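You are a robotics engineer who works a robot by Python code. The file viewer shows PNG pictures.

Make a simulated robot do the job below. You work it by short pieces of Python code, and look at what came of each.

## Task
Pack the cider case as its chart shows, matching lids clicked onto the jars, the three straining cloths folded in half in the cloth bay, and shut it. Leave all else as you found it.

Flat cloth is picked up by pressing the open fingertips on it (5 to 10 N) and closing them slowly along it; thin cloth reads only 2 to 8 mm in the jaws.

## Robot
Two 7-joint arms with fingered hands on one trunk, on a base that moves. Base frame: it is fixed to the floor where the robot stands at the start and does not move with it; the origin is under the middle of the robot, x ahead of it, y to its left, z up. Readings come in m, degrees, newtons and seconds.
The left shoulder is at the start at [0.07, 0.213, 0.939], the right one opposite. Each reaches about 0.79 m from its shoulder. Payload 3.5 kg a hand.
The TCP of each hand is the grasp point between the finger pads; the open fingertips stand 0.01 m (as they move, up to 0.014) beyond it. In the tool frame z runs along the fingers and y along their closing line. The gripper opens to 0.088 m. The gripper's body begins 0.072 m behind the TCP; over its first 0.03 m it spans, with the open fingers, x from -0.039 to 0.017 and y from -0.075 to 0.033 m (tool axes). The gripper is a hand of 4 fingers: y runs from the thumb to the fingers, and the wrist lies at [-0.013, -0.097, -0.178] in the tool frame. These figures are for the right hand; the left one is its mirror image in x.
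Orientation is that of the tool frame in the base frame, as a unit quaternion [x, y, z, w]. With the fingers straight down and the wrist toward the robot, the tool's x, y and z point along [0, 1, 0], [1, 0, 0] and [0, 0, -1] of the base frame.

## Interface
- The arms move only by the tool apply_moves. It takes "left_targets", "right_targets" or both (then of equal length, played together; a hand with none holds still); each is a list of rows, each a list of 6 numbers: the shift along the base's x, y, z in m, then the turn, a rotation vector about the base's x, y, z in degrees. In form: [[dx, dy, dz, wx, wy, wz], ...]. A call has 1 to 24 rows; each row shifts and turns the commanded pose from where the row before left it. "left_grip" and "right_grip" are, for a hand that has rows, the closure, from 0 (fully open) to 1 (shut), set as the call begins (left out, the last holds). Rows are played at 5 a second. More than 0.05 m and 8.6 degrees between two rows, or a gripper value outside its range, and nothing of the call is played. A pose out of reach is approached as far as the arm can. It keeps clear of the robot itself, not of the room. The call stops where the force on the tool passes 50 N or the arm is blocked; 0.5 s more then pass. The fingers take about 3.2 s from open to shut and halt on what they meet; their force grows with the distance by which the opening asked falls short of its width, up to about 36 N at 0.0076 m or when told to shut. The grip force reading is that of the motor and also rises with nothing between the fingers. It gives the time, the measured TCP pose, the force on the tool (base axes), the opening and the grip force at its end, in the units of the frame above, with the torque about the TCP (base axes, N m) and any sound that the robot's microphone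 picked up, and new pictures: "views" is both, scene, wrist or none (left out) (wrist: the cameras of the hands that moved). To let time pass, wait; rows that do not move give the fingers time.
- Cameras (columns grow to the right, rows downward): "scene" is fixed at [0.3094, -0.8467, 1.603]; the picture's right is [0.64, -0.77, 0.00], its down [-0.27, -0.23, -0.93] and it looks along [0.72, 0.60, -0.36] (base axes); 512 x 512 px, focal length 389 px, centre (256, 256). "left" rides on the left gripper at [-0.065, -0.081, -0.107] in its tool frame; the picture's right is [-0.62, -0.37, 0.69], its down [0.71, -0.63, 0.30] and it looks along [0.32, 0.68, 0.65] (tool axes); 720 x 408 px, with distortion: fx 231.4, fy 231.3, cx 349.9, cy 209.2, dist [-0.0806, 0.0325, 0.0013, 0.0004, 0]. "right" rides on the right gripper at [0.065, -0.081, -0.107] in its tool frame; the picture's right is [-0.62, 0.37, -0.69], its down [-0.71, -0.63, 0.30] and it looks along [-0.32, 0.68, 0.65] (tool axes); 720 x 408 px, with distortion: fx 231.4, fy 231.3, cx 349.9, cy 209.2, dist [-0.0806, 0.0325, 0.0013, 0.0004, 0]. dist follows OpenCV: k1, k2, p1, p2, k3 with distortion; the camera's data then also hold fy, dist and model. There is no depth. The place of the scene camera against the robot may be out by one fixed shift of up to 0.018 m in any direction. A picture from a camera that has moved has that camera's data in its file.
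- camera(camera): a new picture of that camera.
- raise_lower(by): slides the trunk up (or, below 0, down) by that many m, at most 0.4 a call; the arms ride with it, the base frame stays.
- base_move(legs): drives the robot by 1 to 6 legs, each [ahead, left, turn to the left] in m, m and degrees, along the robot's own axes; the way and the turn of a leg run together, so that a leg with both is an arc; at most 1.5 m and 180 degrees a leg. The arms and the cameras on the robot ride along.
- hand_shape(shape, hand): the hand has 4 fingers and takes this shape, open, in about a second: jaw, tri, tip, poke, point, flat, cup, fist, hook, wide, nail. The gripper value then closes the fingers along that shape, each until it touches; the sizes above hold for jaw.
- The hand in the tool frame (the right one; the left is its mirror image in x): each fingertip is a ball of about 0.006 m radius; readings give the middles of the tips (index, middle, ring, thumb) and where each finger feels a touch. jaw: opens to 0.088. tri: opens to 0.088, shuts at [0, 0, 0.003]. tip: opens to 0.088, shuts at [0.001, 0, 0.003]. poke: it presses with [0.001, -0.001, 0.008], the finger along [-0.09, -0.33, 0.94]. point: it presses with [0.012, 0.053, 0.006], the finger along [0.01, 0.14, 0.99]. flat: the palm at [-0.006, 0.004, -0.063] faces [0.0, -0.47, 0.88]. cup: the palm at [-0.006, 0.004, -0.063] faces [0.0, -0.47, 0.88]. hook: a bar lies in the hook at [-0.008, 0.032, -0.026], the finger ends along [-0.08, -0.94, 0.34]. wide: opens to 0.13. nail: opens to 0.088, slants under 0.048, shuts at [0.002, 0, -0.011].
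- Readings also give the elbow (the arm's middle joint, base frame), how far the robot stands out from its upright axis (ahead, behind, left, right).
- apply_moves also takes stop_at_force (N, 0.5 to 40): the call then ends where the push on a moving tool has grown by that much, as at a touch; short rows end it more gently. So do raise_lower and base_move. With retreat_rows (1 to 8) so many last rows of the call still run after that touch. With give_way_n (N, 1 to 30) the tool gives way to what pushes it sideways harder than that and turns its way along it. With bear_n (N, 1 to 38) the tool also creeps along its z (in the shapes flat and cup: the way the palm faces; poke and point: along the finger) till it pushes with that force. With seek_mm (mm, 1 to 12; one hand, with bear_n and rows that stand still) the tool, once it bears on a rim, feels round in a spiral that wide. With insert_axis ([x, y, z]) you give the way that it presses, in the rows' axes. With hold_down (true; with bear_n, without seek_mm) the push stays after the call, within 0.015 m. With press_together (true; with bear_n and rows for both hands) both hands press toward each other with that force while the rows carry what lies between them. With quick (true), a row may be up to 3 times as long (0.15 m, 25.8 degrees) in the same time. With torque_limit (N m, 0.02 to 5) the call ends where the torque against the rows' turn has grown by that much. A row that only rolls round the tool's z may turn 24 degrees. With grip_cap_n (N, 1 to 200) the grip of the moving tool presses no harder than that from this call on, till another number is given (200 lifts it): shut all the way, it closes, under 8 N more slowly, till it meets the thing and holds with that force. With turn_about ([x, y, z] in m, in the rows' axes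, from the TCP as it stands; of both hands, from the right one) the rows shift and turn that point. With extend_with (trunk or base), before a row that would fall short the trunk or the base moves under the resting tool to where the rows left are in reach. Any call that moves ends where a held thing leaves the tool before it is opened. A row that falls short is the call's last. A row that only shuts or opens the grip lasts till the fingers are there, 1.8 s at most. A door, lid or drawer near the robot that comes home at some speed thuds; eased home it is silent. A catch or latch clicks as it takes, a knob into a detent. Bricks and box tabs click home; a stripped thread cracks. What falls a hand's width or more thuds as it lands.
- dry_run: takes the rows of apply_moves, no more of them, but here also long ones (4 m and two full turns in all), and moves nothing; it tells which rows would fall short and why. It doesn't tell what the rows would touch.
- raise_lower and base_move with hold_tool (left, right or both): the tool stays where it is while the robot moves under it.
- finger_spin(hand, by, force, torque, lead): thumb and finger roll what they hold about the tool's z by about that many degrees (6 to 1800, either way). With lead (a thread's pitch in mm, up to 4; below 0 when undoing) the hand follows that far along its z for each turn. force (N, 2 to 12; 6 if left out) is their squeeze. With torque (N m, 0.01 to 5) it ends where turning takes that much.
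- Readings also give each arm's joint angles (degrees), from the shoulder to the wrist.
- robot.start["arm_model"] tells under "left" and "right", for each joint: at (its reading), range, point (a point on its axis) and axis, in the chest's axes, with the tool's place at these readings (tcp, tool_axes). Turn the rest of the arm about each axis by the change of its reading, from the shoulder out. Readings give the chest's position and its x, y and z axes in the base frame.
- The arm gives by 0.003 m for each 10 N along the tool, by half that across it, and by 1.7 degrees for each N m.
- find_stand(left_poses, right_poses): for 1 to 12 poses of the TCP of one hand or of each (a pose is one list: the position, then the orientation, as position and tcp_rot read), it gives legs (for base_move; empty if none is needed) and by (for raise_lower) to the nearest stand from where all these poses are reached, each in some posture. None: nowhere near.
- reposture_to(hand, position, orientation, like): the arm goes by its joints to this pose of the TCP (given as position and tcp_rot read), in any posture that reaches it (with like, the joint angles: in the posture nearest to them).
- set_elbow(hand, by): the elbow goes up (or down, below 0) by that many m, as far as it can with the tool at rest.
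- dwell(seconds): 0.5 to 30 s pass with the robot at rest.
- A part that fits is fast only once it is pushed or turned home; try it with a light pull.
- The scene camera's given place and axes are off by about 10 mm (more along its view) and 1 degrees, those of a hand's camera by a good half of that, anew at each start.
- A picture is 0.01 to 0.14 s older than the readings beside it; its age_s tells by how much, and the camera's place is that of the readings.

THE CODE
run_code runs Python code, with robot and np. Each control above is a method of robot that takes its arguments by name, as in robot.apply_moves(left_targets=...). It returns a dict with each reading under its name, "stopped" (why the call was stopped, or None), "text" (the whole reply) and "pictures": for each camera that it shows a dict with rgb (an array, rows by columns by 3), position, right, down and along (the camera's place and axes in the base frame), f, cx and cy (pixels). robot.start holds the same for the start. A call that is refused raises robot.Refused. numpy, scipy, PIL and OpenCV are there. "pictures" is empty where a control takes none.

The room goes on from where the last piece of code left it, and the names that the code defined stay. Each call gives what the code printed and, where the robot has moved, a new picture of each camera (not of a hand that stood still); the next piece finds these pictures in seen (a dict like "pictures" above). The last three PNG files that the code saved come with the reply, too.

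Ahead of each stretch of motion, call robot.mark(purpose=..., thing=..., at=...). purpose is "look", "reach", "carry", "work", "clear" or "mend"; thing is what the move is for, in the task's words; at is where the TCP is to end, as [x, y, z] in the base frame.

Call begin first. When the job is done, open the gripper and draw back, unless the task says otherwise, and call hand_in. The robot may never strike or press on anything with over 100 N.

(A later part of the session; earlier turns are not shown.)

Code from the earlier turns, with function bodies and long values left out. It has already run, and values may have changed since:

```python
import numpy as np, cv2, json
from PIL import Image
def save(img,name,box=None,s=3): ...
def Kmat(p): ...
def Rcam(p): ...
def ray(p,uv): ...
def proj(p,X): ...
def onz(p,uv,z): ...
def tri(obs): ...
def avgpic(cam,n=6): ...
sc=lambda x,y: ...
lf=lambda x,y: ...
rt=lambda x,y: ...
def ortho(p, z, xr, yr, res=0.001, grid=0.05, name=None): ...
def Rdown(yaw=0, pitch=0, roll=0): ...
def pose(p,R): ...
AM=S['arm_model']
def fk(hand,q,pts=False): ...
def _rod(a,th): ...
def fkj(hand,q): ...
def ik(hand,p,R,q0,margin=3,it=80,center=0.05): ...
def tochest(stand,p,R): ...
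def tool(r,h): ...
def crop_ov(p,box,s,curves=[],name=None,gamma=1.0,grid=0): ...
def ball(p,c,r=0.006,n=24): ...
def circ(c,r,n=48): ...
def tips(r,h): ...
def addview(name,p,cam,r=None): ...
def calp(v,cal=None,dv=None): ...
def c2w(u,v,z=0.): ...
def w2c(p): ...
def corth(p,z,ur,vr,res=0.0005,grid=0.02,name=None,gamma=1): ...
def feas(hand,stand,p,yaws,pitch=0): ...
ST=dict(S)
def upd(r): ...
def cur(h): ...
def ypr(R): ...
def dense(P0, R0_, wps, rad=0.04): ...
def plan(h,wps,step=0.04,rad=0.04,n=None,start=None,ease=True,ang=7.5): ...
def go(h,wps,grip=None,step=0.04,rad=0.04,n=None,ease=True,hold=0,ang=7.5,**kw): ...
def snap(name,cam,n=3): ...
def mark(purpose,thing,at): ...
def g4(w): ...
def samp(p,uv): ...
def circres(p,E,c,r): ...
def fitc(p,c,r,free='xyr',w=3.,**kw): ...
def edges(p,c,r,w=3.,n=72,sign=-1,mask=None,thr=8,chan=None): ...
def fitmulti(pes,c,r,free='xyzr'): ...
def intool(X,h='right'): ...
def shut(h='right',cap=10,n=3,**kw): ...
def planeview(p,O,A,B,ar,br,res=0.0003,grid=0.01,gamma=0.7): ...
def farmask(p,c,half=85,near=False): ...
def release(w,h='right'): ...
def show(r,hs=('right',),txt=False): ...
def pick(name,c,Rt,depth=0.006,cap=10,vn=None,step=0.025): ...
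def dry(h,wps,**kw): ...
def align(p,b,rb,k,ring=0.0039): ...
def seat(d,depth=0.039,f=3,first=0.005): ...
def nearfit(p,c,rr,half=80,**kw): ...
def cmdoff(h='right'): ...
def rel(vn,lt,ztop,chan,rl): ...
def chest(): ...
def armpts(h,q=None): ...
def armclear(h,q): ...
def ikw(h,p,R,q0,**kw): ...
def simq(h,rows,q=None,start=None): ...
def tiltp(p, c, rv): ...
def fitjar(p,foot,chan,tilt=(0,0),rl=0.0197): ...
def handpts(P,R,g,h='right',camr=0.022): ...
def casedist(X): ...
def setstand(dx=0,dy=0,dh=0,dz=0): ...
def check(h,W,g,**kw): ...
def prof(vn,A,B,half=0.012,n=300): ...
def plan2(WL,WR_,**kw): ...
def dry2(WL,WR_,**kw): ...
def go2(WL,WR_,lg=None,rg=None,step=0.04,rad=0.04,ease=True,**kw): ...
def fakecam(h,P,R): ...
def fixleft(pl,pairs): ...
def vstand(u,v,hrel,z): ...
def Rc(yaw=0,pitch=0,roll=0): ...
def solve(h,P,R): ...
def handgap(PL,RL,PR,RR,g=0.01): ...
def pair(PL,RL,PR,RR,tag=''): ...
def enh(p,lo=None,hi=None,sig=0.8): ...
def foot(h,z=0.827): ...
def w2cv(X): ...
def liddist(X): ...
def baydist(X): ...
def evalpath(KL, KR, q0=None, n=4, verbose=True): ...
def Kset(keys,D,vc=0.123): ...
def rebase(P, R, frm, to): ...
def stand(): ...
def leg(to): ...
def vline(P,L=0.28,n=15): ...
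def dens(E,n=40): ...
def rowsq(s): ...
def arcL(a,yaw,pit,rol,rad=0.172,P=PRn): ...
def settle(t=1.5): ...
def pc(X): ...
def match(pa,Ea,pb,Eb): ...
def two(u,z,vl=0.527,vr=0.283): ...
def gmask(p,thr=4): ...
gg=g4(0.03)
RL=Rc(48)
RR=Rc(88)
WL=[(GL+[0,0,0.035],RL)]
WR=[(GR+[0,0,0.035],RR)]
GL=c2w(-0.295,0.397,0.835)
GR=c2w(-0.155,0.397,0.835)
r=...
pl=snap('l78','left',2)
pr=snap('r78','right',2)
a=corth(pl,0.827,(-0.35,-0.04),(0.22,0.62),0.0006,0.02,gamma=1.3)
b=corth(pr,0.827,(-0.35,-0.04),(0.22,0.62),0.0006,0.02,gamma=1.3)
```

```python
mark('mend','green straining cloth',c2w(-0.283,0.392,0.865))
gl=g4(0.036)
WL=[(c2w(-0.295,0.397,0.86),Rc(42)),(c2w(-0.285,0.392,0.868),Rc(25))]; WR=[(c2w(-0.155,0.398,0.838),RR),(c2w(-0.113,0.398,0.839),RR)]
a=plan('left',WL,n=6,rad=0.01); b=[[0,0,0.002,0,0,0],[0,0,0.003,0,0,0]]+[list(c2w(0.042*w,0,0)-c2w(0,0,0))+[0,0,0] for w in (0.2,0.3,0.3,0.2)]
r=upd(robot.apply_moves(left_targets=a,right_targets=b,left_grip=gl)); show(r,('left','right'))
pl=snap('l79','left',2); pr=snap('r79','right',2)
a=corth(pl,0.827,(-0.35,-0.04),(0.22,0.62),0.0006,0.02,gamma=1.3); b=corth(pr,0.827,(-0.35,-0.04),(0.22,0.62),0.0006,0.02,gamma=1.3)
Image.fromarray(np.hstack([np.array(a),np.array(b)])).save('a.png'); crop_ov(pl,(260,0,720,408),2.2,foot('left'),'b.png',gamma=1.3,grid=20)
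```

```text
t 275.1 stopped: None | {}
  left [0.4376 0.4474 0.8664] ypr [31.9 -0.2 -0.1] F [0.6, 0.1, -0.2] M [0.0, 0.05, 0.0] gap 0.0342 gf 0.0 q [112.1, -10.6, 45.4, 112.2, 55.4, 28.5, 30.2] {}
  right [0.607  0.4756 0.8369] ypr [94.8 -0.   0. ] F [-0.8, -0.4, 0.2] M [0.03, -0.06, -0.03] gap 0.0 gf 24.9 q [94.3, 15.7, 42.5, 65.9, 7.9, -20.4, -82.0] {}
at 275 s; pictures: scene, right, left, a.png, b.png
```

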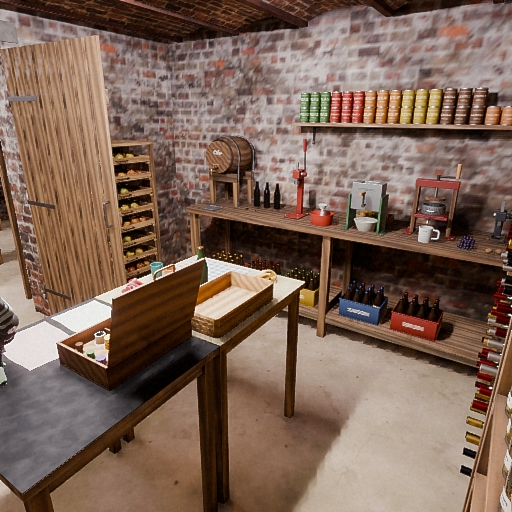

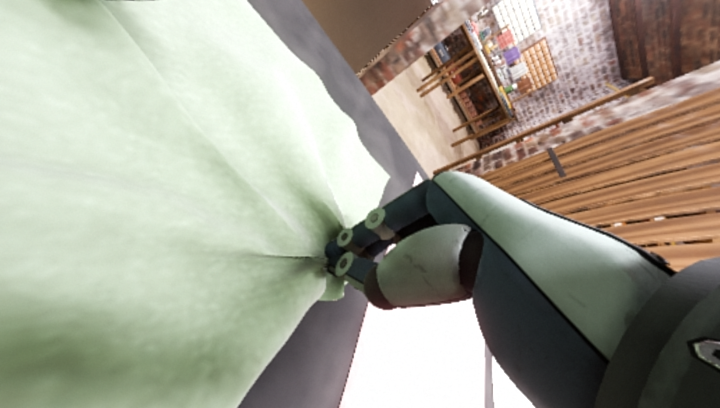

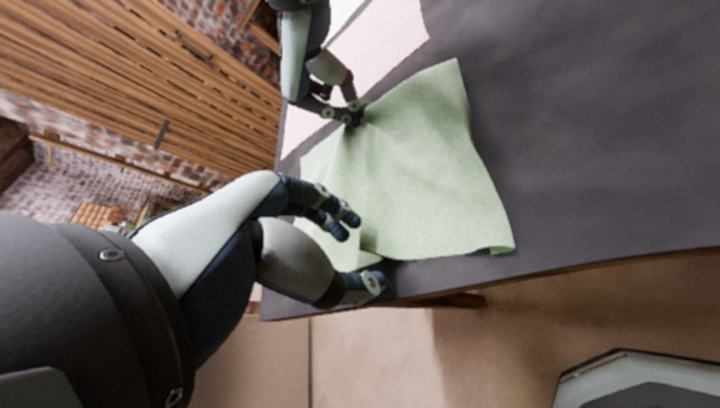

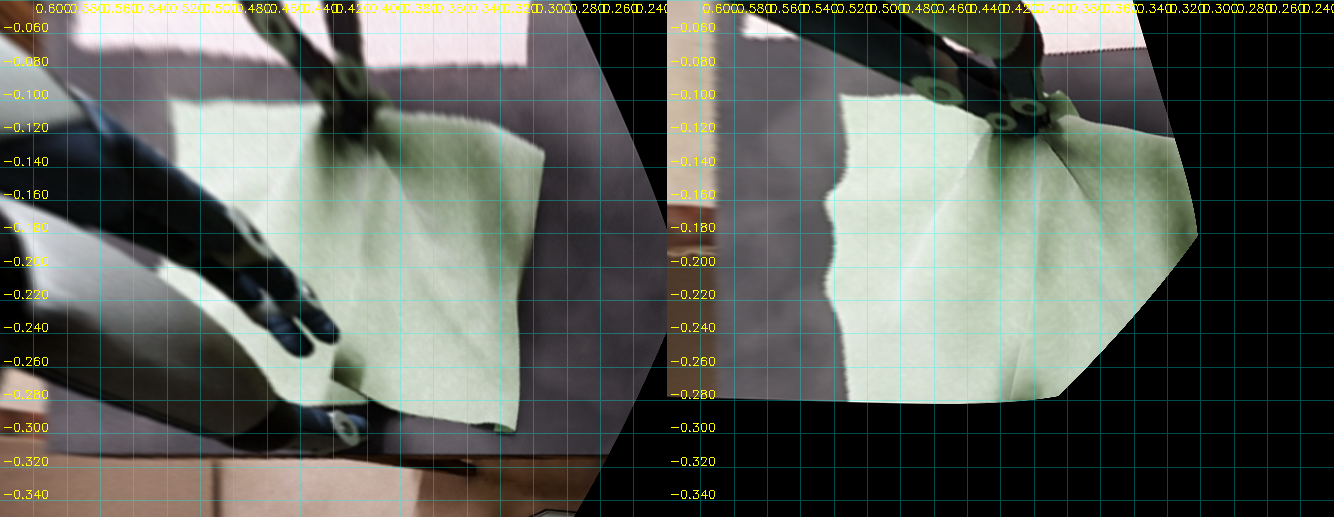

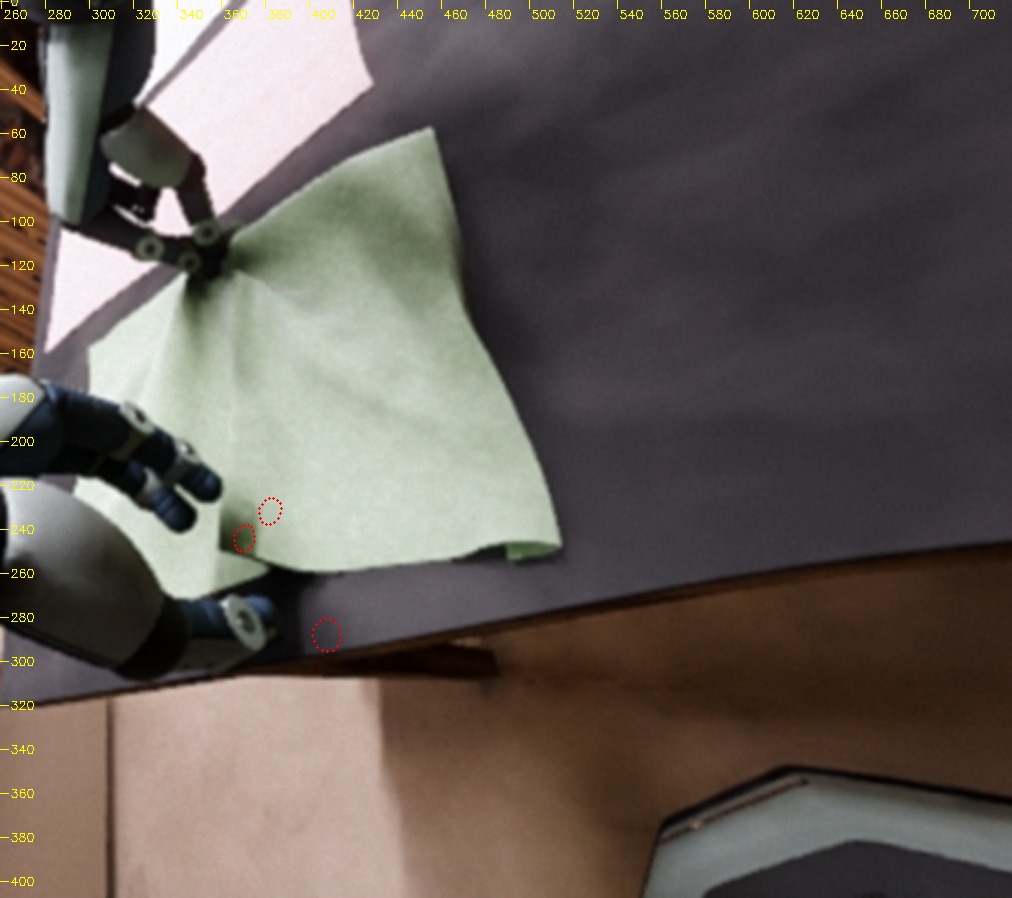

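```python
ST_save=dict(ST)
SE=[[104,-18,45,102,69,20,54],[100,0,20,90,60,0,60],[90,10,60,90,80,30,60],[100,10,0,90,-60,-30,170],[100,10,30,80,-70,-40,-170],[80,20,40,80,60,-30,100],[110,15,40,90,40,10,-10]]
def solve2(h,P,R,seeds=SE):
    best=None; rg=np.array(AM[h]['range']); c,A=chest()
    for q0 in seeds:
        q,ep,er,js=ik(h,A.T@(P-c),A.T@R,q0,margin=1,it=36); m=np.minimum(q-rg[:,0],rg[:,1]-q).min()
        sc_=ep*1000+er-0.02*min(m,30)
        if best is None or sc_<best[0]: best=(sc_,q,ep,er,m)
    return best[1:]
for s1 in [(-0.683,0.21,25,1.196),(-0.65,0.05,30,1.196),(-0.62,0.0,40,1.196),(-0.62,0.0,40,1.27),(-0.60,-0.05,35,1.27),(-0.60,0.1,30,1.27)]:
    vstand(*s1); o=[]
    for yw,pt,rl in ((65,0,0),(80,0,0),(80,0,-15),(80,0,15)):
        q,ep,er,m=solve2('left',c2w(-0.26,0.396,0.835),Rc(yw,pt,rl)); o.append('%d/%d %s e%.3f/%.0f m%.0f'%(yw,rl,np.round(q).astype(int).tolist(),ep,er,m))
    q,ep,er,js=ikw('right',*cur('right'),ST['right_joint angles'],it=30)
    print(s1,*o,'R',np.round(q).astype(int).tolist(),round(ep,3),sep='\n   ')
ST.update(ST_save)
```

```text
(-0.683, 0.21, 25, 1.196)
   65/0 [97, -22, 49, 79, 77, 9, 52] e0.000/0 m1
   80/0 [94, -22, 52, 71, 83, 4, 58] e0.006/2 m1
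   80/-15 [96, -22, 49, 84, 79, 13, 79] e0.000/0 m1
   80/15 [94, -22, 50, 65, 83, -7, 44] e0.024/8 m1
   R
   [93, 16, 42, 63, 8, -22, -82]
   0.0
(-0.65, 0.05, 30, 1.196)
   65/0 [103, -4, 40, 92, 63, 17, 41] e0.000/0 m19
   80/0 [102, -10, 37, 84, 66, 4, 54] e0.000/0 m13
   80/-15 [102, -2, 40, 97, 64, 24, 66] e0.000/0 m20
   80/15 [99, -21, 28, 66, 69, -16, 39] e0.000/0 m2
   R
   [83, -7, 44, 28, 13, -32, -74]
   0.0
(-0.62, 0.0, 40, 1.196)
   65/0 [100, -2, 45, 87, 61, 21, 26] e0.000/0 m21
   80/0 [100, -10, 41, 79, 66, 10, 41] e0.000/0 m13
   80/-15 [99, 0, 45, 92, 61, 28, 49] e0.000/0 m23
   80/15 [94, -22, 34, 57, 73, -8, 25] e0.000/0 m1
   R
   [88, 3, 46, 45, 15, -19, -70]
   0.0
(-0.62, 0.0, 40, 1.27)
   65/0 [85, -1, 49, 74, 59, 30, 16] e0.000/0 m22
   80/0 [84, -9, 46, 64, 66, 20, 31] e0.000/0 m14
   80/-15 [83, 3, 51, 79, 58, 39, 37] e0.000/0 m26
   80/15 [72, -22, 50, 26, 77, 15, 3] e0.000/0 m1
   R
   [69, -8, 34, 11, 3, -32, -63]
   0.0
(-0.6, -0.05, 35, 1.27)
   65/0 [91, 8, 36, 83, 49, 28, 21] e0.000/0 m31
   80/0 [89, 2, 38, 75, 59, 20, 36] e0.000/0 m25
   80/-15 [92, 9, 34, 88, 46, 34, 43] e0.000/0 m32
   80/15 [84, -9, 32, 55, 67, 2, 24] e0.000/0 m14
   R
   [66, -20, 24, 2, 0, -35, -52]
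   0.043
(-0.6, 0.1, 30, 1.27)
   65/0 [90, -9, 39, 93, 68, 26, 54] e0.000/0 m14
   80/0 [90, -15, 37, 86, 70, 14, 65] e0.000/0 m8
   80/-15 [88, -9, 38, 96, 70, 32, 79] e0.000/0 m14
   80/15 [87, -22, 33, 69, 74, -4, 48] e0.000/0 m1
   R
   [82, 4, 45, 56, 9, -11, -77]
   0.0
at 275 s; pictures: none, as the robot has not moved
```

```python
pl=snap('l79','left',5); pr=snap('r79','right',5)
crop_ov(pl,(330,190,430,290),9,[],'a.png',gamma=1.6,grid=10); crop_ov(pr,(40,0,240,160),5,[],'b.png',gamma=2.0,grid=20)
print(pc(pl['position']),pc(pr['position']))
match(pl,[(358,248),(360,225),(364,200)],pr,[(80,-30),(105,0),(140,50),(190,115),(230,160)])
for yw,rl in ((75,-20),(80,-20),(80,-25),(72,-15)):
    G=c2w(-0.262,0.396,0.835); W=[(G+[0,0,0.025],Rc(yw,0,rl)),(G,None)]
    print(yw,rl,dry('left',W),handgap(G,Rc(yw,0,rl),*cur('right'),0.05))
```

```text
[-0.332  0.298  0.976] [-0.181  0.326  0.943]
(358, 248) [ 80. -30.] [-0.274  0.406  0.846] 0.0024
(360, 225) [ 95. -12.] [-0.261  0.396  0.854] 0.0
(364, 200) [145.  56.] [-0.24   0.391  0.852] 0.0001
75 -20 True 0.03529711357390407
80 -20 True 0.02764605313416532
80 -25 True 0.0386014873016025
72 -15 True 0.029618352427046565
at 275 s; pictures: scene, a.png, b.png
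```

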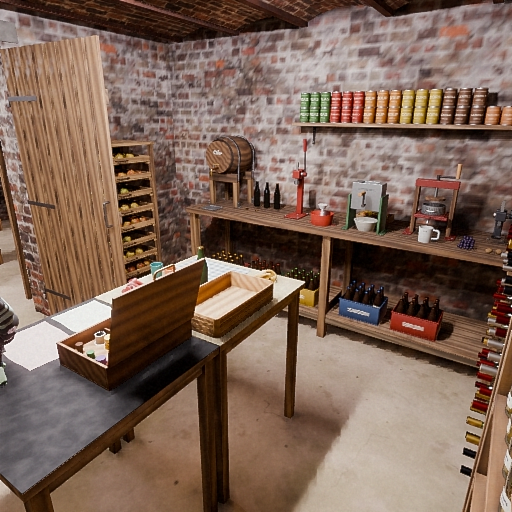

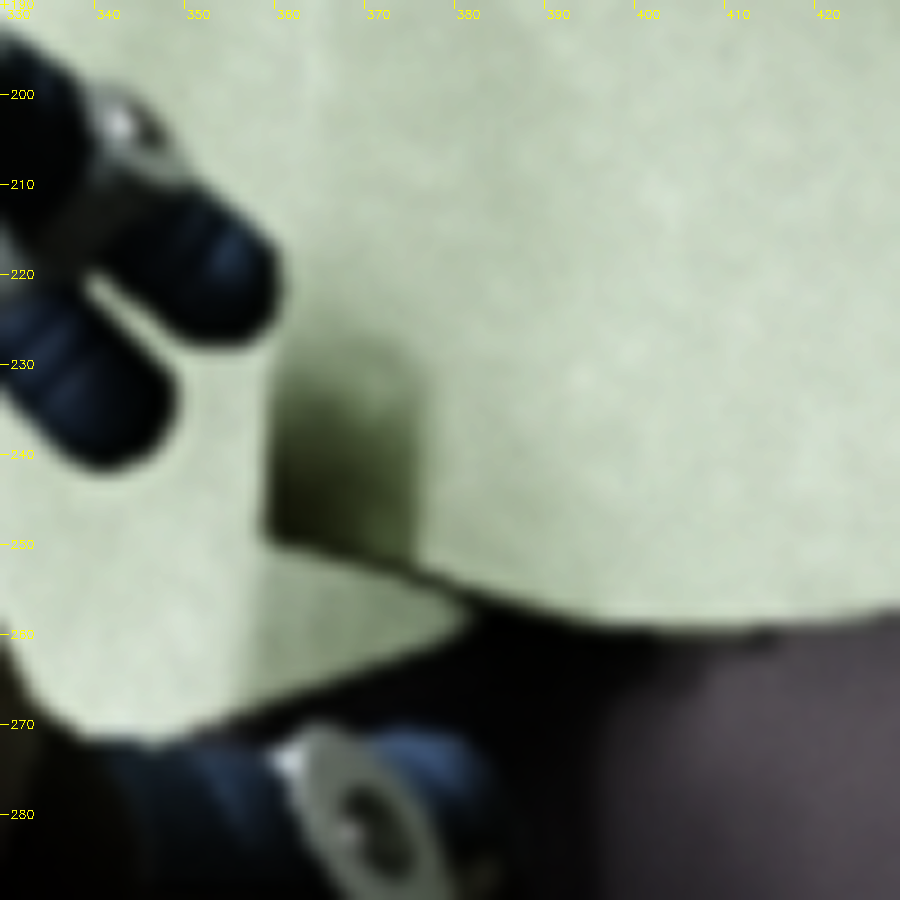

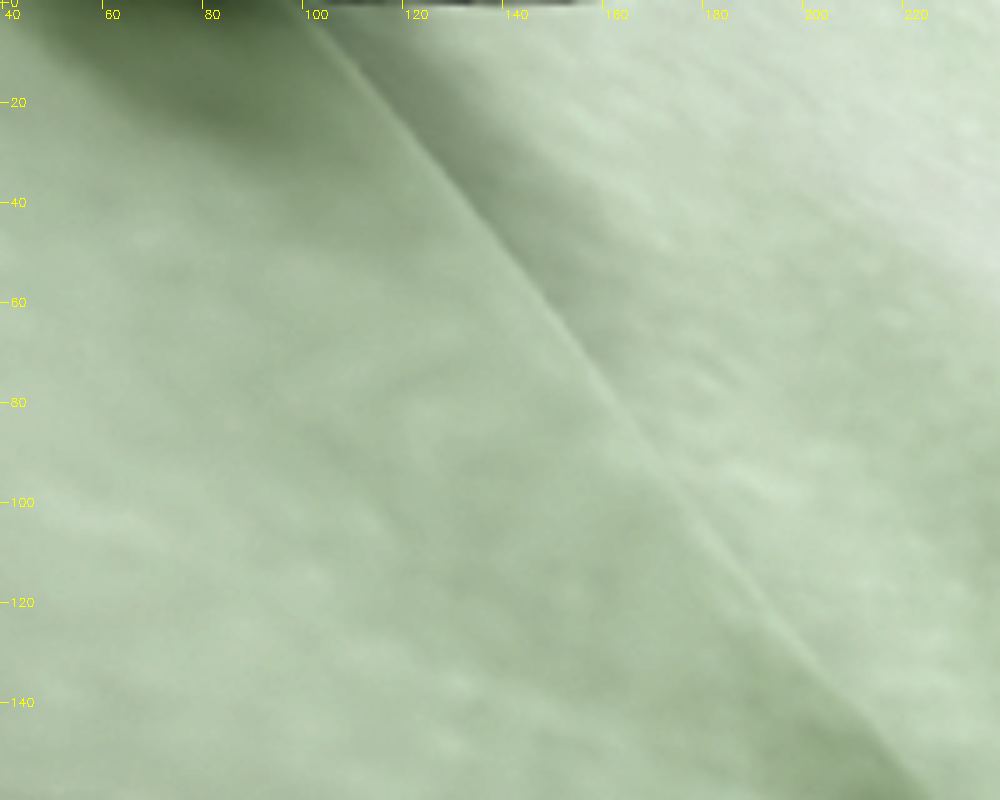

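```python
RL=Rc(78,0,-22); GL=c2w(-0.263,0.394,0.837)
W=[(GL+[0,0,0.028],RL),(GL,None)]
mark('reach','green straining cloth',GL)
gl=g4(0.042)
r=go('left',W,grip=gl,step=0.02,rad=0.012); show(r,('left',))
r=upd(robot.apply_moves(left_targets=[[0.]*6]*3,left_grip=gl,bear_n=5)); show(r,('left',))
pl=snap('l80','left',2); crop_ov(pl,(260,0,720,408),2.2,[],'a.png',gamma=1.3,grid=20)
```

```text
t 277.6 stopped: None | {}
  left [0.4579 0.4521 0.8373] ypr [ 84.7   0.2 -21.8] F [0.2, 0.7, 1.0] M [0.02, -0.04, -0.04] gap 0.0403 gf 0.1 q [99.7, -22.9, 45.0, 94.9, 75.9, 19.6, 91.5] {}
t 278.4 stopped: None | {}
  left [0.458  0.4527 0.8362] ypr [ 84.7   0.4 -21.8] F [-1.1, 1.3, 4.4] M [0.12, 0.0, 0.0] gap 0.0416 gf 0.1 q [99.5, -22.9, 44.8, 94.6, 75.9, 19.6, 91.4] {'left_mean force': [-0.18, 0.87, 2.94], 'left_touch': [None, [0.0112, 0.0257, 0.01], None, None]}
at 278 s; pictures: scene, left, a.png
```

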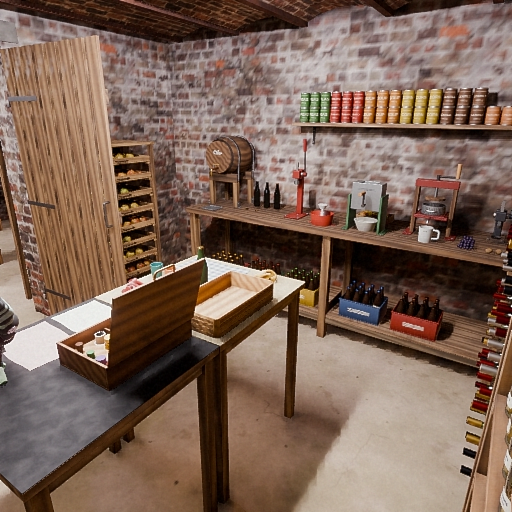

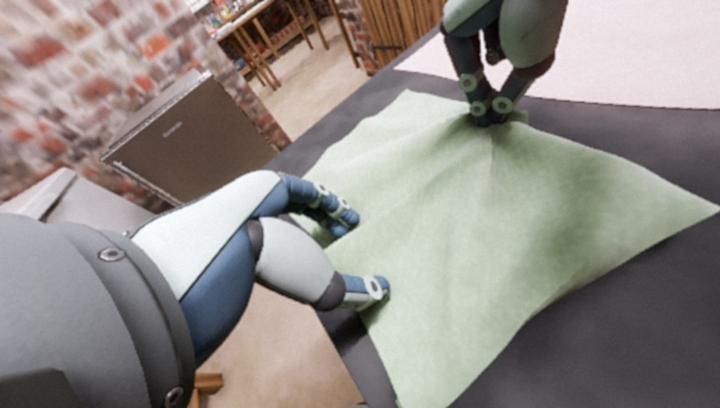

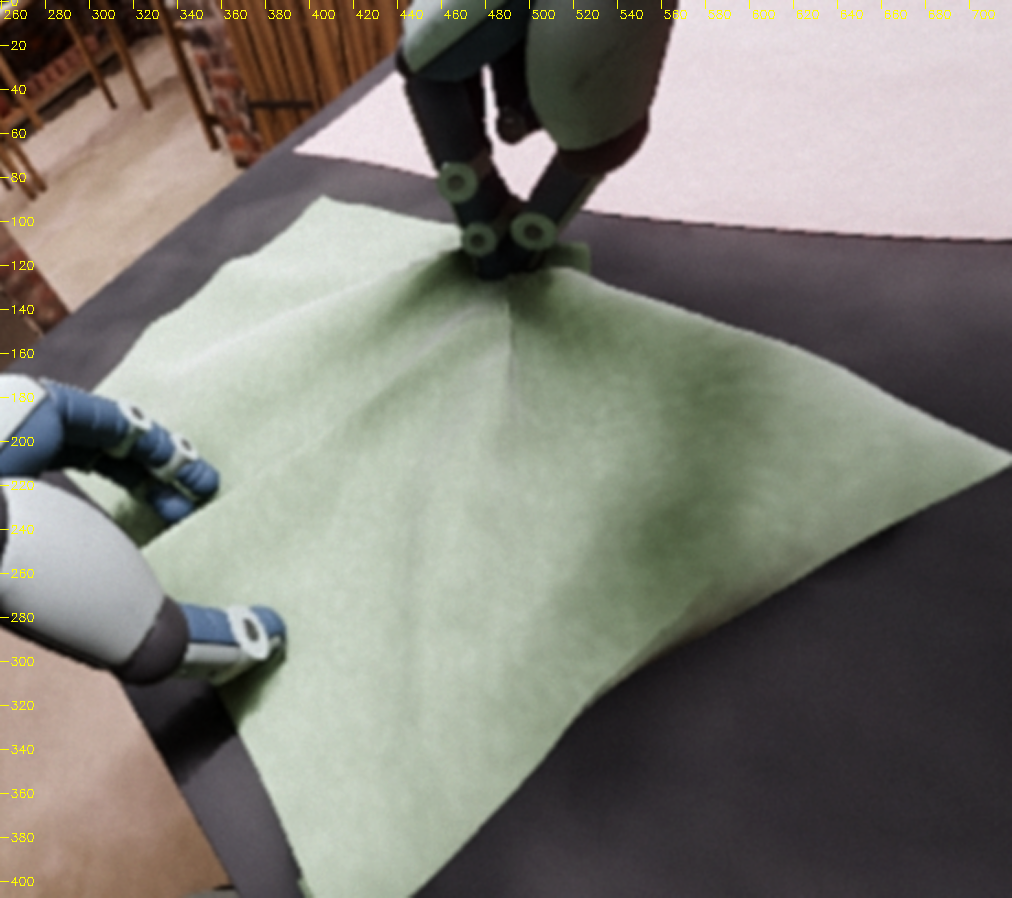

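```python
mark('work','green straining cloth',GL)
r=upd(robot.apply_moves(left_targets=[[0.]*6]*3,left_grip=1.0,bear_n=5,grip_cap_n=25)); show(r,('left',))
if not r['stopped']:
    PL,_=cur('left'); PR,_=cur('right')
    mark('carry','green straining cloth',PR+[0,0,0.06])
    r=go2([(PL+[0,0,0.06],Rc(70,0,-20))],[(PR+[0,0,0.06],Rc(85))],step=0.02); show(r,('left','right'))
    pl=snap('l81','left',2); pr=snap('r81','right',2)
```

```text
t 282.9 stopped: None | {}
  left [0.4587 0.4527 0.8354] ypr [ 84.8   0.3 -21.7] F [-0.1, 2.0, 4.7] M [0.0, 0.01, 0.02] gap 0.0 gf 24.9 q [99.3, -23.0, 44.7, 94.0, 75.7, 19.5, 91.0] {'left_mean force': [0.18, 2.02, 4.56]}
t 284.4 stopped: None | {}
  left [0.4606 0.4518 0.8934] ypr [ 77.   -0.2 -20.4] F [3.8, 2.3, -0.9] M [-0.02, -0.03, 0.05] gap 0.0 gf 24.6 q [110.5, -17.3, 50.9, 105.1, 74.1, 18.4, 84.4] {}
  right [0.6064 0.4756 0.8968] ypr [91.9 -0.1  0.2] F [-4.3, -1.2, 0.1] M [0.0, 0.01, -0.01] gap 0.0 gf 24.7 q [103.5, 18.1, 43.3, 74.1, 12.0, -19.4, -76.8] {}
at 285 s; pictures: scene, right, left
```

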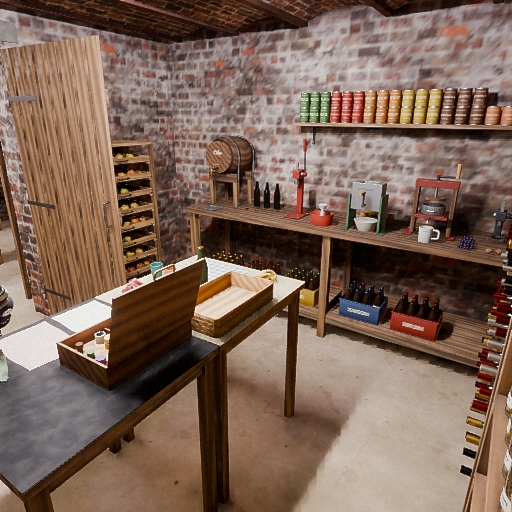

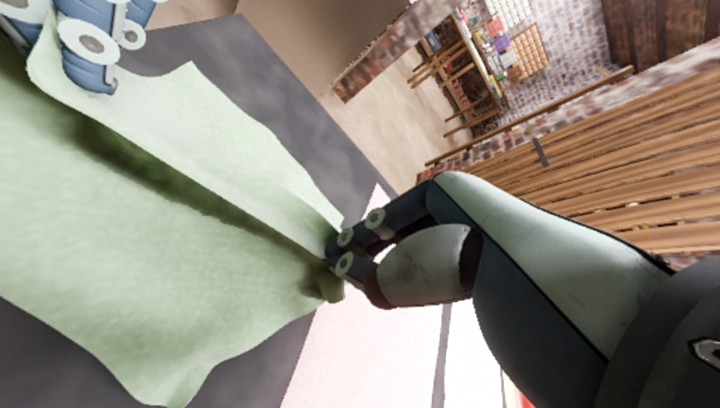

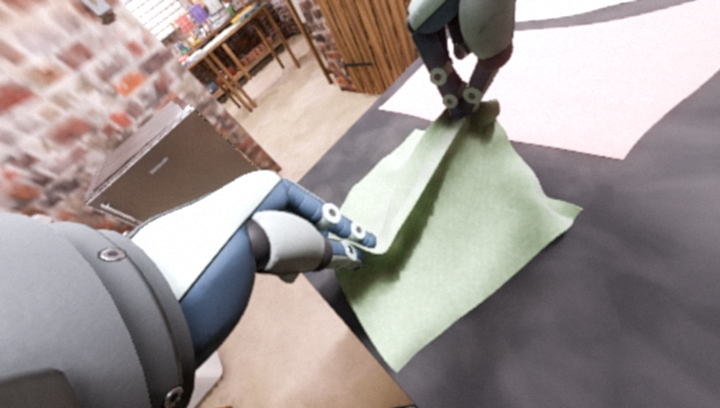

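```python
SB=(-0.41,0.238,-13)
def pose2(uc,vc,z,ang,D,ol,orr):
    # ang: direction from the left pinch to the right pinch (deg, case frame)
    e=np.array([np.cos(np.radians(ang)),np.sin(np.radians(ang))])*D/2
    return (c2w(uc-e[0],vc-e[1],z),Rc(*ol)),(c2w(uc+e[0],vc+e[1],z),Rc(*orr))
D=0.143
eL,eR=pose2(0.13,0.13,1.075,-90,D,(-25,25,-12),(-5,25,0))
AL=rebase(*eL,SB,stand()); AR=rebase(*eR,SB,stand()); print(pc(AL[0]),pc(AR[0]))
m1=pose2(-0.19,0.41,0.985,-8,D,(62,5,-18),(76,5,0)); m2=pose2(-0.185,0.44,1.05,-30,D,(38,15,-15),(55,15,0))
WL=[m1[0],m2[0],AL]; WR=[m1[1],m2[1],AR]
print(np.round(evalpath([cur('left')]+WL,[cur('right')]+WR),3))
def dist2(WL,WR,**kw):
    a,b=plan2(WL,WR,**kw); PL,_=cur('left'); PR,_=cur('right'); return np.linalg.norm(PL+np.cumsum(np.array(a)[:,:3],0)-PR-np.cumsum(np.array(b)[:,:3],0),axis=1)
print(np.round(dist2(WL,WR,step=0.03),3))
if dry2(WL,WR,step=0.03):
    mark('carry','green straining cloth',AR[0])
    r=go2(WL,WR,step=0.03); show(r,('left','right')); settle(1.5)
    pl=snap('l82','left',2); pr=snap('r82','right',2); ps=snap('s82','scene',2)
```

```text
[-0.234  0.512  1.075] [-0.147  0.399  1.075]
0 [110, -17, 51, 105, 74, 19, 84] [103, 18, 43, 73, 12, -20, -77] [0.0, 5.917, 0.501, 0.399, 0.276, 0.0, 40.708, 0.303, 0.306, 0.146, 0.039]
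1 [125, -8, 57, 116, 75, 15, 73] [115, 24, 47, 87, 17, -11, -67] [0.0, 9.033, 0.542, 0.438, 0.312, 0.0, 47.455, 0.309, 0.323, 0.196, 0.031]
2 [133, 13, 53, 125, 60, 31, 35] [123, 28, 52, 102, 25, 13, -46] [0.0, 18.527, 0.616, 0.512, 0.354, 0.0, 41.521, 0.331, 0.354, 0.235, 0.035]
3 [131, 41, 46, 126, 22, 35, -30] [127, 18, 57, 114, 52, 38, -6] [0.0, 17.703, 0.677, 0.574, 0.378, 0.0, 29.607, 0.378, 0.41, 0.26, 0.04]
[ 0.     5.917  0.501  0.399  0.276  0.    29.607  0.302  0.306  0.146  0.03 ]
[0.147 0.145 0.143 0.142 0.14  0.141 0.141 0.141 0.14  0.142 0.143]
t 287.3 stopped: None | {}
  left [0.4709 0.5737 1.0753] ypr [ 19.5  25.1 -12. ] F [1.9, -1.7, 0.4] M [-0.02, 0.0, 0.04] gap 0.0 gf 25.2 q [135.4, 38.1, 40.5, 127.1, 18.5, 35.2, -28.4] {}
  right [0.573  0.4731 1.0757] ypr [39.6 25.1 -0.1] F [-2.6, 1.9, 0.1] M [0.01, 0.03, 0.03] gap 0.0 gf 25.5 q [126.3, 18.9, 58.4, 114.8, 53.1, 38.5, -6.4] {}
at 288 s; pictures: scene, right, left
```

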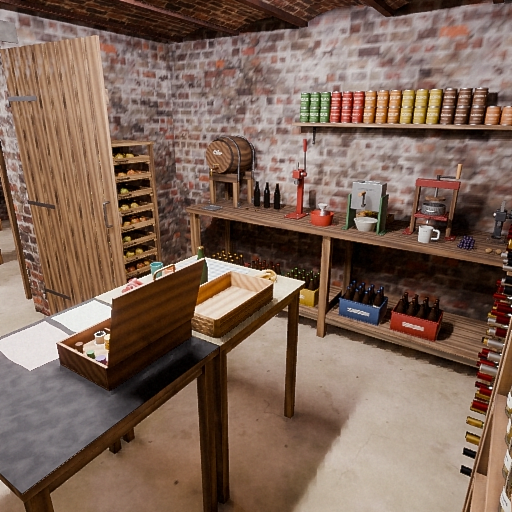

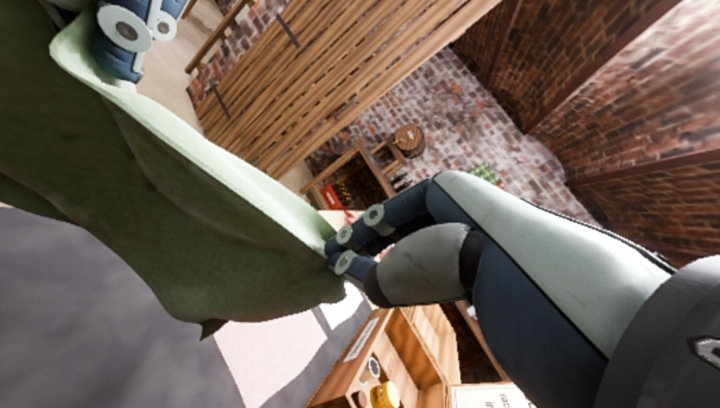

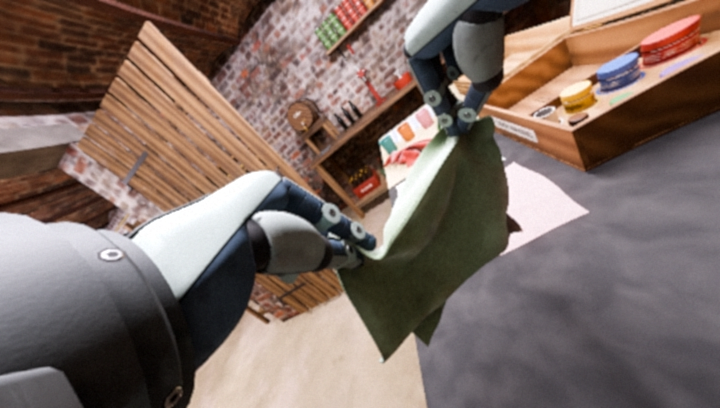

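```python
settle(1.0)
pl=snap('l82','left',4); pr=snap('r82','right',4)
crop_ov(pl,(320,90,560,380),3.6,[],'a.png',gamma=0.55,grid=20); crop_ov(pr,(0,0,380,360),2.8,[],'b.png',gamma=0.5,grid=20)
PL,RL_=cur('left'); PR,RR_=cur('right'); print(pc(PL),pc(PR),stand())
```

```text
[-0.236  0.513  1.075] [-0.147  0.401  1.076] (np.float64(-0.6834660998225852), np.float64(0.20962771857105128), 24.799999999999997)
at 288 s; pictures: a.png, b.png
```

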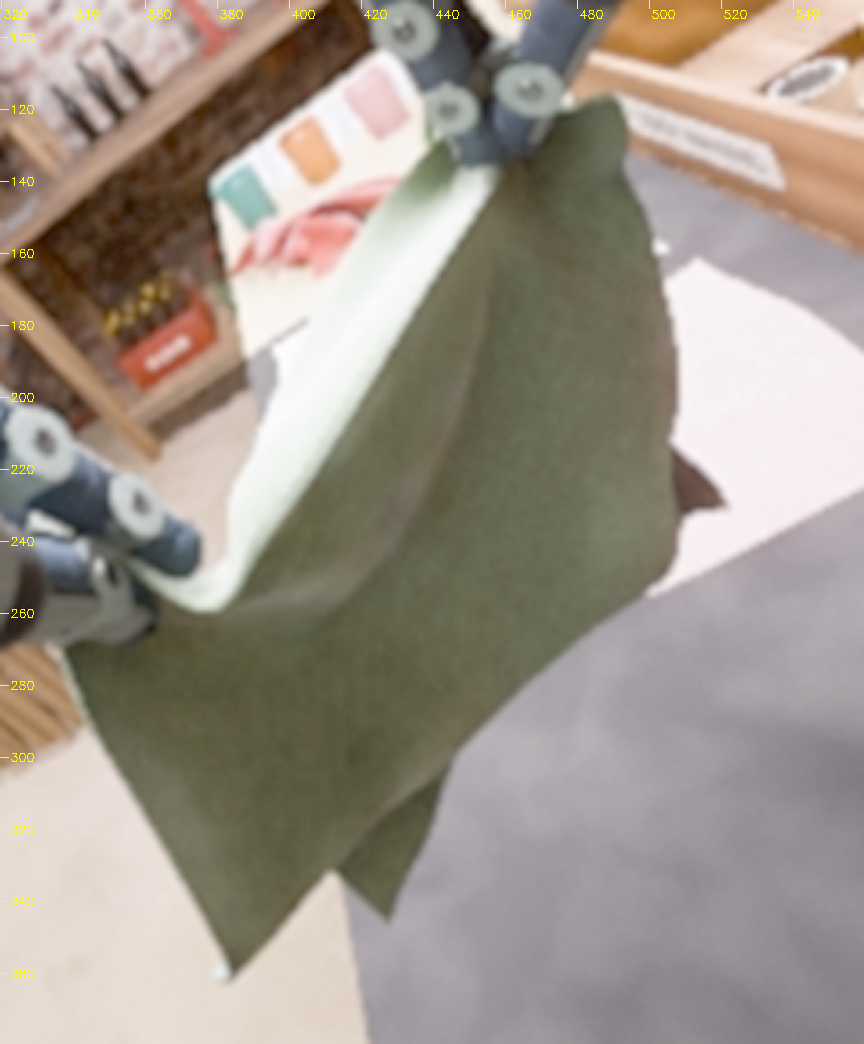

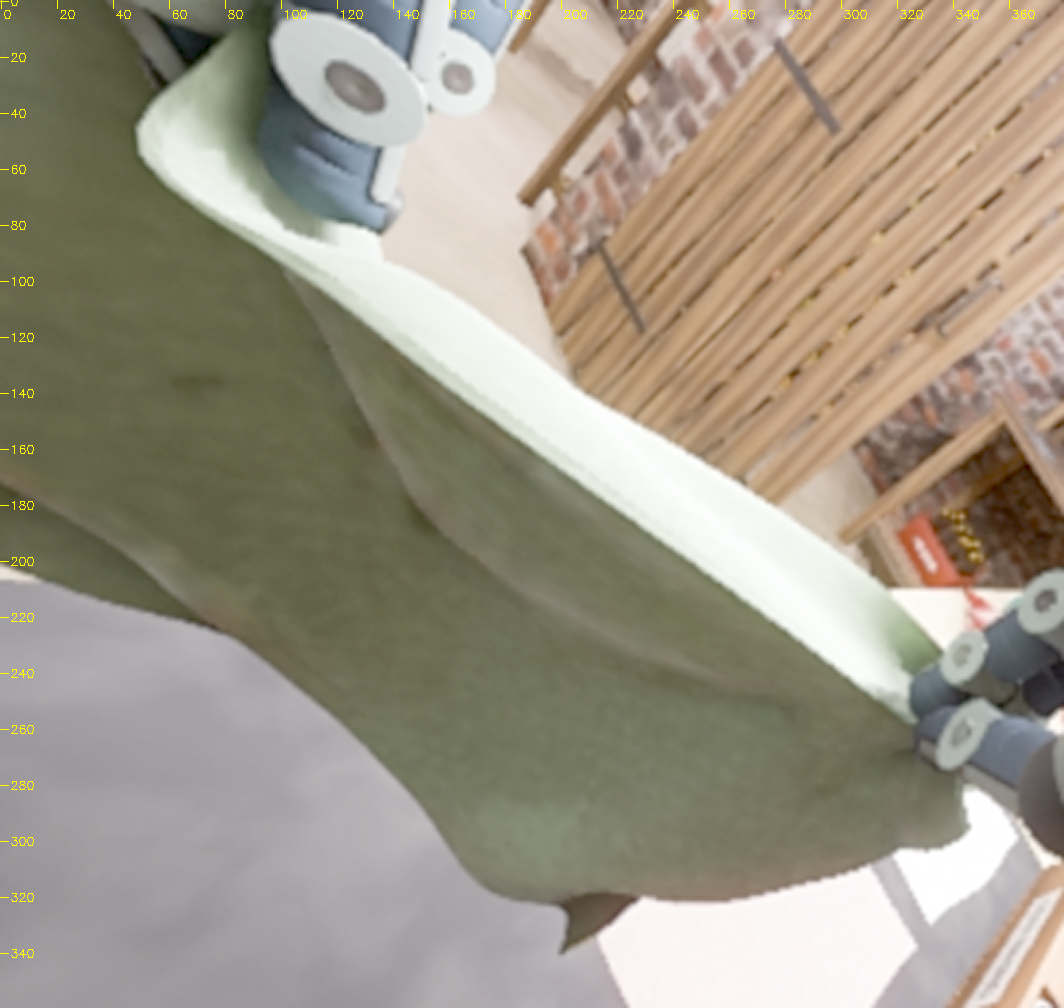

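```python
PL,RL_=cur('left'); PR,RR_=cur('right'); e=(PR-PL)/np.linalg.norm(PR-PL); nrm=np.array([-e[1],e[0],0])
def loc(X): d=X-PL; return np.round([d@e,d@nrm,d[2]],3)   # along fold from left TCP, forward, up
print('right tcp',loc(PR))
X,res=tri([(pl,(521,230)),(pr,(200,340))]); print('pointed corner right',loc(X),res)
for uv in [(384,361),(428,345)]:
    o,v=ray(pl,uv); print(uv,[loc(o+v*t).tolist() for t in (0.18,0.21,0.24,0.27,0.30)])
def match2(pa,Ea,pb,Eb):
    EL=dens(np.array(Eb,float),30); rl=[ray(pb,u) for u in EL]
    for uv in Ea:
        o,v=ray(pa,uv); ds=[abs((o2-o)@np.cross(v,v2))/np.linalg.norm(np.cross(v,v2)) for o2,v2 in rl]; i=int(np.argmin(ds))
        X,res=tri([(pa,uv),(pb,EL[i])]); print(uv,EL[i].round(),loc(X),round(ds[i],4))
print('near layer bottom'); match2(pr,[(0,172),(40,194),(80,224),(120,255),(150,285),(170,313),(185,320)],pl,[(384,361),(412,331),(420,321),(446,299),(470,277),(500,255),(507,245),(509,232)])
print('right edge'); match2(pr,[(230,320),(260,321),(290,315),(320,303),(344,296)],pl,[(509,232),(506,213),(508,190),(503,165),(493,135),(490,117)])
```

```text
right tcp [0.143 0.    0.   ]
pointed corner right [ 0.133 -0.004 -0.136] [[5.8, 0.5], [2.2, -7.0]]
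(384, 361) [[-0.043, -0.014, -0.06], [-0.046, 0.006, -0.083], [-0.05, 0.025, -0.105], [-0.054, 0.045, -0.128], [-0.058, 0.064, -0.15]]
(428, 345) [[-0.016, -0.026, -0.072], [-0.016, -0.008, -0.096], [-0.016, 0.009, -0.12], [-0.015, 0.027, -0.145], [-0.015, 0.044, -0.169]]
near layer bottom
(0, 172) [434. 309.] [ 0.006 -0.014 -0.072] 0.0001
(40, 194) [442. 303.] [ 0.015 -0.009 -0.082] 0.0
(80, 224) [457. 289.] [ 0.032 -0.009 -0.088] 0.0
(120, 255) [474. 274.] [ 0.055 -0.005 -0.102] 0.0001
(150, 285) [493. 260.] [ 0.079 -0.004 -0.115] 0.0002
(170, 313) [507. 245.] [ 0.101 -0.009 -0.119] 0.0051
(185, 320) [509. 232.] [ 0.109 -0.011 -0.11 ] 0.0078
right edge
(230, 320) [509. 232.] [ 0.183  0.064 -0.215] 0.0002
(260, 321) [506. 216.] [ 0.252  0.118 -0.265] 0.0001
(290, 315) [505. 175.] [ 0.204  0.044 -0.123] 0.0001
(320, 303) [496. 144.] [ 0.194  0.027 -0.068] 0.0001
(344, 296) [491. 121.] [ 0.193  0.02  -0.039] 0.0001
at 288 s; pictures: none, as the robot has not moved
```

```python
ST_save=dict(ST); s0=stand(); print(s0,ST['chest position'])
D=0.141
for s1,cz in [((-0.41,0.238,-13),1.196),((-0.41,0.238,-13),1.14),((-0.40,0.238,-10),1.196)]:
    ST.update(ST_save); cl=rebase(*cur('left'),s0,s1); cr=rebase(*cur('right'),s0,s1); vstand(*s1,cz)
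    K=[(cl,cr),pose2(0.30,0.123,1.06,-90,D,(-25,30,-10),(-5,30,0)),pose2(0.35,0.123,0.985,-90,D,(-25,30,-8),(-5,30,-3)),pose2(0.30,0.123,0.915,-90,D,(-28,25,-5),(-7,25,-4)),pose2(0.225,0.123,0.866,-90,D,(-30,20,-4),(-8,20,-5))]
    print(s1,cz,pc(cl[0]),pc(cr[0])); print(np.round(evalpath([k[0] for k in K],[k[1] for k in K]),3))
ST.update(ST_save); print(leg((-0.41,0.238,-13)))
# where the hands and the base travel on that arc
lg=leg((-0.41,0.238,-13))
for t in np.linspace(0,1,6):
    tr=np.radians(lg[2]*t); a0=np.radians(s0[2]); k=1 if t==0 else np.sin(tr/2)/(tr/2); a=a0+tr/2
    s=(s0[0]+k*t*(lg[0]*np.cos(a)-lg[1]*np.sin(a)),s0[1]+k*t*(lg[0]*np.sin(a)+lg[1]*np.cos(a)),s0[2]+lg[2]*t)
    print(np.round(s,3),pc(rebase(*cur('left'),s0,s)[0]),pc(rebase(*cur('right'),s0,s)[0]),round(np.hypot(s[0]+0.279,s[1]+0.042),3),round(np.hypot(s[0]+0.279,s[1]-0.517),3))
```

```text
(np.float64(-0.6834660998225852), np.float64(0.20962771857105128), 24.799999999999997) [0.0694, 0.2201, 1.1977]
(-0.41, 0.238, -13) 1.196 [0.129 0.203 1.075] [0.131 0.06  1.076]
0 [134, 37, 41, 125, 18, 34, -29] [126, 19, 58, 113, 52, 38, -9] [0.0, 18.942, 0.349, 0.227, 0.159, 0.0, 30.846, 0.13, 0.085, 0.164, 0.041]
1 [116, 27, 41, 83, 3, 16, -41] [109, 6, 52, 65, 27, 24, -35] [0.0, 50.313, 0.332, 0.214, 0.145, 0.0, 28.59, 0.116, 0.072, 0.146, 0.037]
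2 [101, 20, 40, 62, -4, 11, -43] [91, -9, 47, 28, 20, 13, -42] [0.0, 42.879, 0.307, 0.193, 0.068, 0.0, 13.738, 0.102, 0.054, 0.068, 0.028]
3 [99, 20, 37, 71, -5, 18, -46] [91, -4, 48, 48, 24, 26, -36] [0.0, 43.393, 0.286, 0.174, 0.032, 0.0, 19.474, 0.088, 0.034, 0.031, 0.023]
4 [99, 22, 35, 86, -4, 28, -48] [93, 3, 48, 69, 31, 38, -29] [0.0, 44.956, 0.273, 0.166, -0.001, 0.0, 26.118, 0.078, 0.021, 0.009, 0.022]
[ 0.    18.942  0.273  0.166 -0.001  0.    13.738  0.078  0.021  0.009  0.022]
(-0.41, 0.238, -13) 1.14 [0.129 0.203 1.075] [0.131 0.06  1.076]
0 [143, 37, 44, 124, 25, 25, -22] [132, 21, 62, 112, 55, 29, -9] [0.0, 19.973, 0.349, 0.227, 0.159, 0.0, 29.195, 0.13, 0.085, 0.164, 0.041]
1 [123, 27, 43, 83, 8, 12, -39] [115, 6, 56, 65, 32, 20, -35] [0.0, 47.37, 0.332, 0.214, 0.145, 0.0, 29.006, 0.108, 0.072, 0.146, 0.037]
2 [108, 21, 41, 66, 1, 9, -42] [99, -7, 50, 35, 25, 13, -42] [0.0, 44.208, 0.307, 0.193, 0.068, 0.0, 15.941, 0.098, 0.054, 0.068, 0.028]
3 [107, 22, 38, 77, 1, 17, -44] [99, -1, 51, 54, 30, 25, -35] [0.0, 45.358, 0.286, 0.174, 0.032, 0.0, 21.832, 0.08, 0.034, 0.031, 0.023]
4 [107, 24, 36, 92, 2, 27, -45] [100, 5, 52, 75, 37, 36, -27] [0.0, 47.184, 0.273, 0.166, -0.001, 0.0, 28.337, 0.073, 0.021, 0.009, 0.022]
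[ 0.    19.973  0.273  0.166 -0.001  0.    15.941  0.073  0.021  0.009  0.022]
(-0.4, 0.238, -10) 1.196 [0.14  0.232 1.075] [0.15  0.089 1.076]
0 [134, 37, 41, 125, 18, 34, -29] [126, 19, 58, 113, 52, 38, -9] [0.0, 18.942, 0.372, 0.255, 0.156, 0.0, 30.846, 0.152, 0.109, 0.165, 0.041]
1 [115, 24, 42, 83, 3, 17, -41] [112, 12, 52, 74, 28, 28, -32] [0.0, 46.622, 0.332, 0.214, 0.145, 0.0, 34.59, 0.116, 0.072, 0.146, 0.037]
2 [100, 16, 41, 61, -4, 11, -43] [97, 0, 47, 46, 21, 22, -38] [0.0, 39.146, 0.307, 0.193, 0.068, 0.0, 22.991, 0.091, 0.054, 0.068, 0.028]
3 [98, 17, 38, 71, -4, 18, -46] [94, 3, 47, 59, 26, 31, -33] [0.0, 39.676, 0.286, 0.174, 0.032, 0.0, 26.088, 0.078, 0.034, 0.031, 0.023]
4 [98, 18, 36, 85, -4, 28, -48] [94, 8, 48, 77, 32, 42, -26] [0.0, 41.225, 0.273, 0.166, -0.001, 0.0, 31.357, 0.067, 0.021, 0.009, 0.022]
[ 0.    18.942  0.273  0.166 -0.001  0.    22.991  0.067  0.021  0.009  0.022]
[0.2799840264959668, 0.00011376613751442705, -37.8]
[-0.683  0.21  24.8  ] [-0.236  0.513  1.075] [-0.147  0.401  1.076] 0.476 0.508
[-0.631  0.23  17.24 ] [-0.148  0.471  1.075] [-0.074  0.348  1.076] 0.445 0.455
[-0.577  0.243  9.68 ] [-0.066  0.419  1.075] [-0.009  0.287  1.076] 0.412 0.405
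[-0.521  0.249  2.12 ] [0.008 0.356 1.075] [0.048 0.218 1.076] 0.378 0.362
[-0.465  0.247 -5.44 ] [0.074 0.284 1.075] [0.094 0.142 1.076] 0.344 0.328
[ -0.41    0.238 -13.   ] [0.129 0.203 1.075] [0.131 0.06  1.076] 0.309 0.308
at 288 s; pictures: none, as the robot has not moved
```

```python
SB=(-0.405,0.238,-12)
D=0.141
K=[pose2(0.29,0.123,1.06,-90,D,(-25,30,-10),(-5,30,0)),pose2(0.335,0.123,1.0,-90,D,(-25,30,-8),(-5,30,-3))]
mark('carry','green straining cloth',K[-1][1][0])
r=upd(robot.base_move(legs=[leg(SB)])); show(r,('left','right')); print(stand(),pc(cur('left')[0]),pc(cur('right')[0]))
WL=[k[0] for k in K]; WR=[k[1] for k in K]
m=evalpath([cur('left')]+WL,[cur('right')]+WR); print(np.round(m,3),np.round(dist2(WL,WR,step=0.035),3))
if not r['stopped'] and m[7]>0.06 and dry2(WL,WR,step=0.035):
    r=go2(WL,WR,step=0.035); show(r,('left','right')); settle(1.5)
    pl=snap('l83','left',3); pr=snap('r83','right',3)
    def bayc(): 
        e_=[]
        for z in (0.836,0.905):
            c_=[(0.177,0.009),(0.362,0.009),(0.362,0.237),(0.177,0.237),(0.177,0.009)]
            e_.append((np.vstack([np.linspace(c2w(*c_[i],z),c2w(*c_[i+1],z),24) for i in range(4)]),(255,0,0) if z<0.9 else (0,0,255)))
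        return e_
    crop_ov(pl,(300,60,640,408),3,bayc(),'a.png',gamma=0.7,grid=20); crop_ov(pr,(0,0,420,408),2.5,bayc(),'b.png',gamma=0.7,grid=20)
```

```text
t 291.3 stopped: None | {}
  left [0.8768 0.321  1.0756] ypr [-17.2  25.1 -12.1] F [0.8, -2.5, 0.0] M [-0.05, -0.01, 0.03] gap 0.0 gf 24.6 q [135.4, 38.1, 40.6, 127.2, 18.5, 35.2, -28.3] {}
  right [0.8982 0.1797 1.0754] ypr [ 2.9 25.2 -0.1] F [-1.2, 3.1, -0.2] M [0.04, 0.0, 0.03] gap 0.0 gf 25.0 q [126.3, 18.8, 58.4, 114.8, 53.2, 38.5, -6.2] {}
(np.float64(-0.3986045220594822), np.float64(0.23458611423895437), -12.100000000000001) [0.136 0.213 1.076] [0.141 0.07  1.075]
0 [135, 38, 40, 127, 18, 35, -29] [126, 19, 58, 114, 53, 38, -7] [0.0, 17.437, 0.357, 0.237, 0.158, 0.0, 29.855, 0.138, 0.094, 0.165, 0.041]
1 [118, 28, 41, 89, 3, 20, -42] [112, 9, 52, 75, 29, 29, -32] [0.0, 51.346, 0.332, 0.214, 0.145, 0.0, 32.393, 0.116, 0.072, 0.146, 0.037]
2 [106, 22, 40, 73, -3, 16, -44] [100, -1, 48, 52, 24, 24, -37] [0.0, 45.328, 0.311, 0.197, 0.087, 0.0, 22.404, 0.092, 0.058, 0.087, 0.028]
[ 0.    17.437  0.311  0.197  0.087  0.    22.404  0.092  0.058  0.087  0.028] [0.143 0.142 0.142 0.142 0.141 0.141 0.141 0.141]
t 294.4 stopped: None | {}
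  left [1.0767 0.3242 0.9999] ypr [-18.3  29.9  -7.9] F [0.1, -0.1, 0.2] M [-0.04, -0.01, -0.06] gap 0.0 gf 11.1 q [107.3, 21.7, 37.8, 73.6, -3.5, 17.0, -42.5] {}
  right [1.0931 0.1844 1.0005] ypr [ 1.9 29.9 -3.1] F [-0.7, 0.7, 0.1] M [0.03, 0.01, 0.06] gap 0.0 gf 24.6 q [101.3, -0.3, 47.4, 54.2, 23.8, 24.8, -34.9] {}
at 295 s; pictures: scene, right, left, a.png, b.png
```

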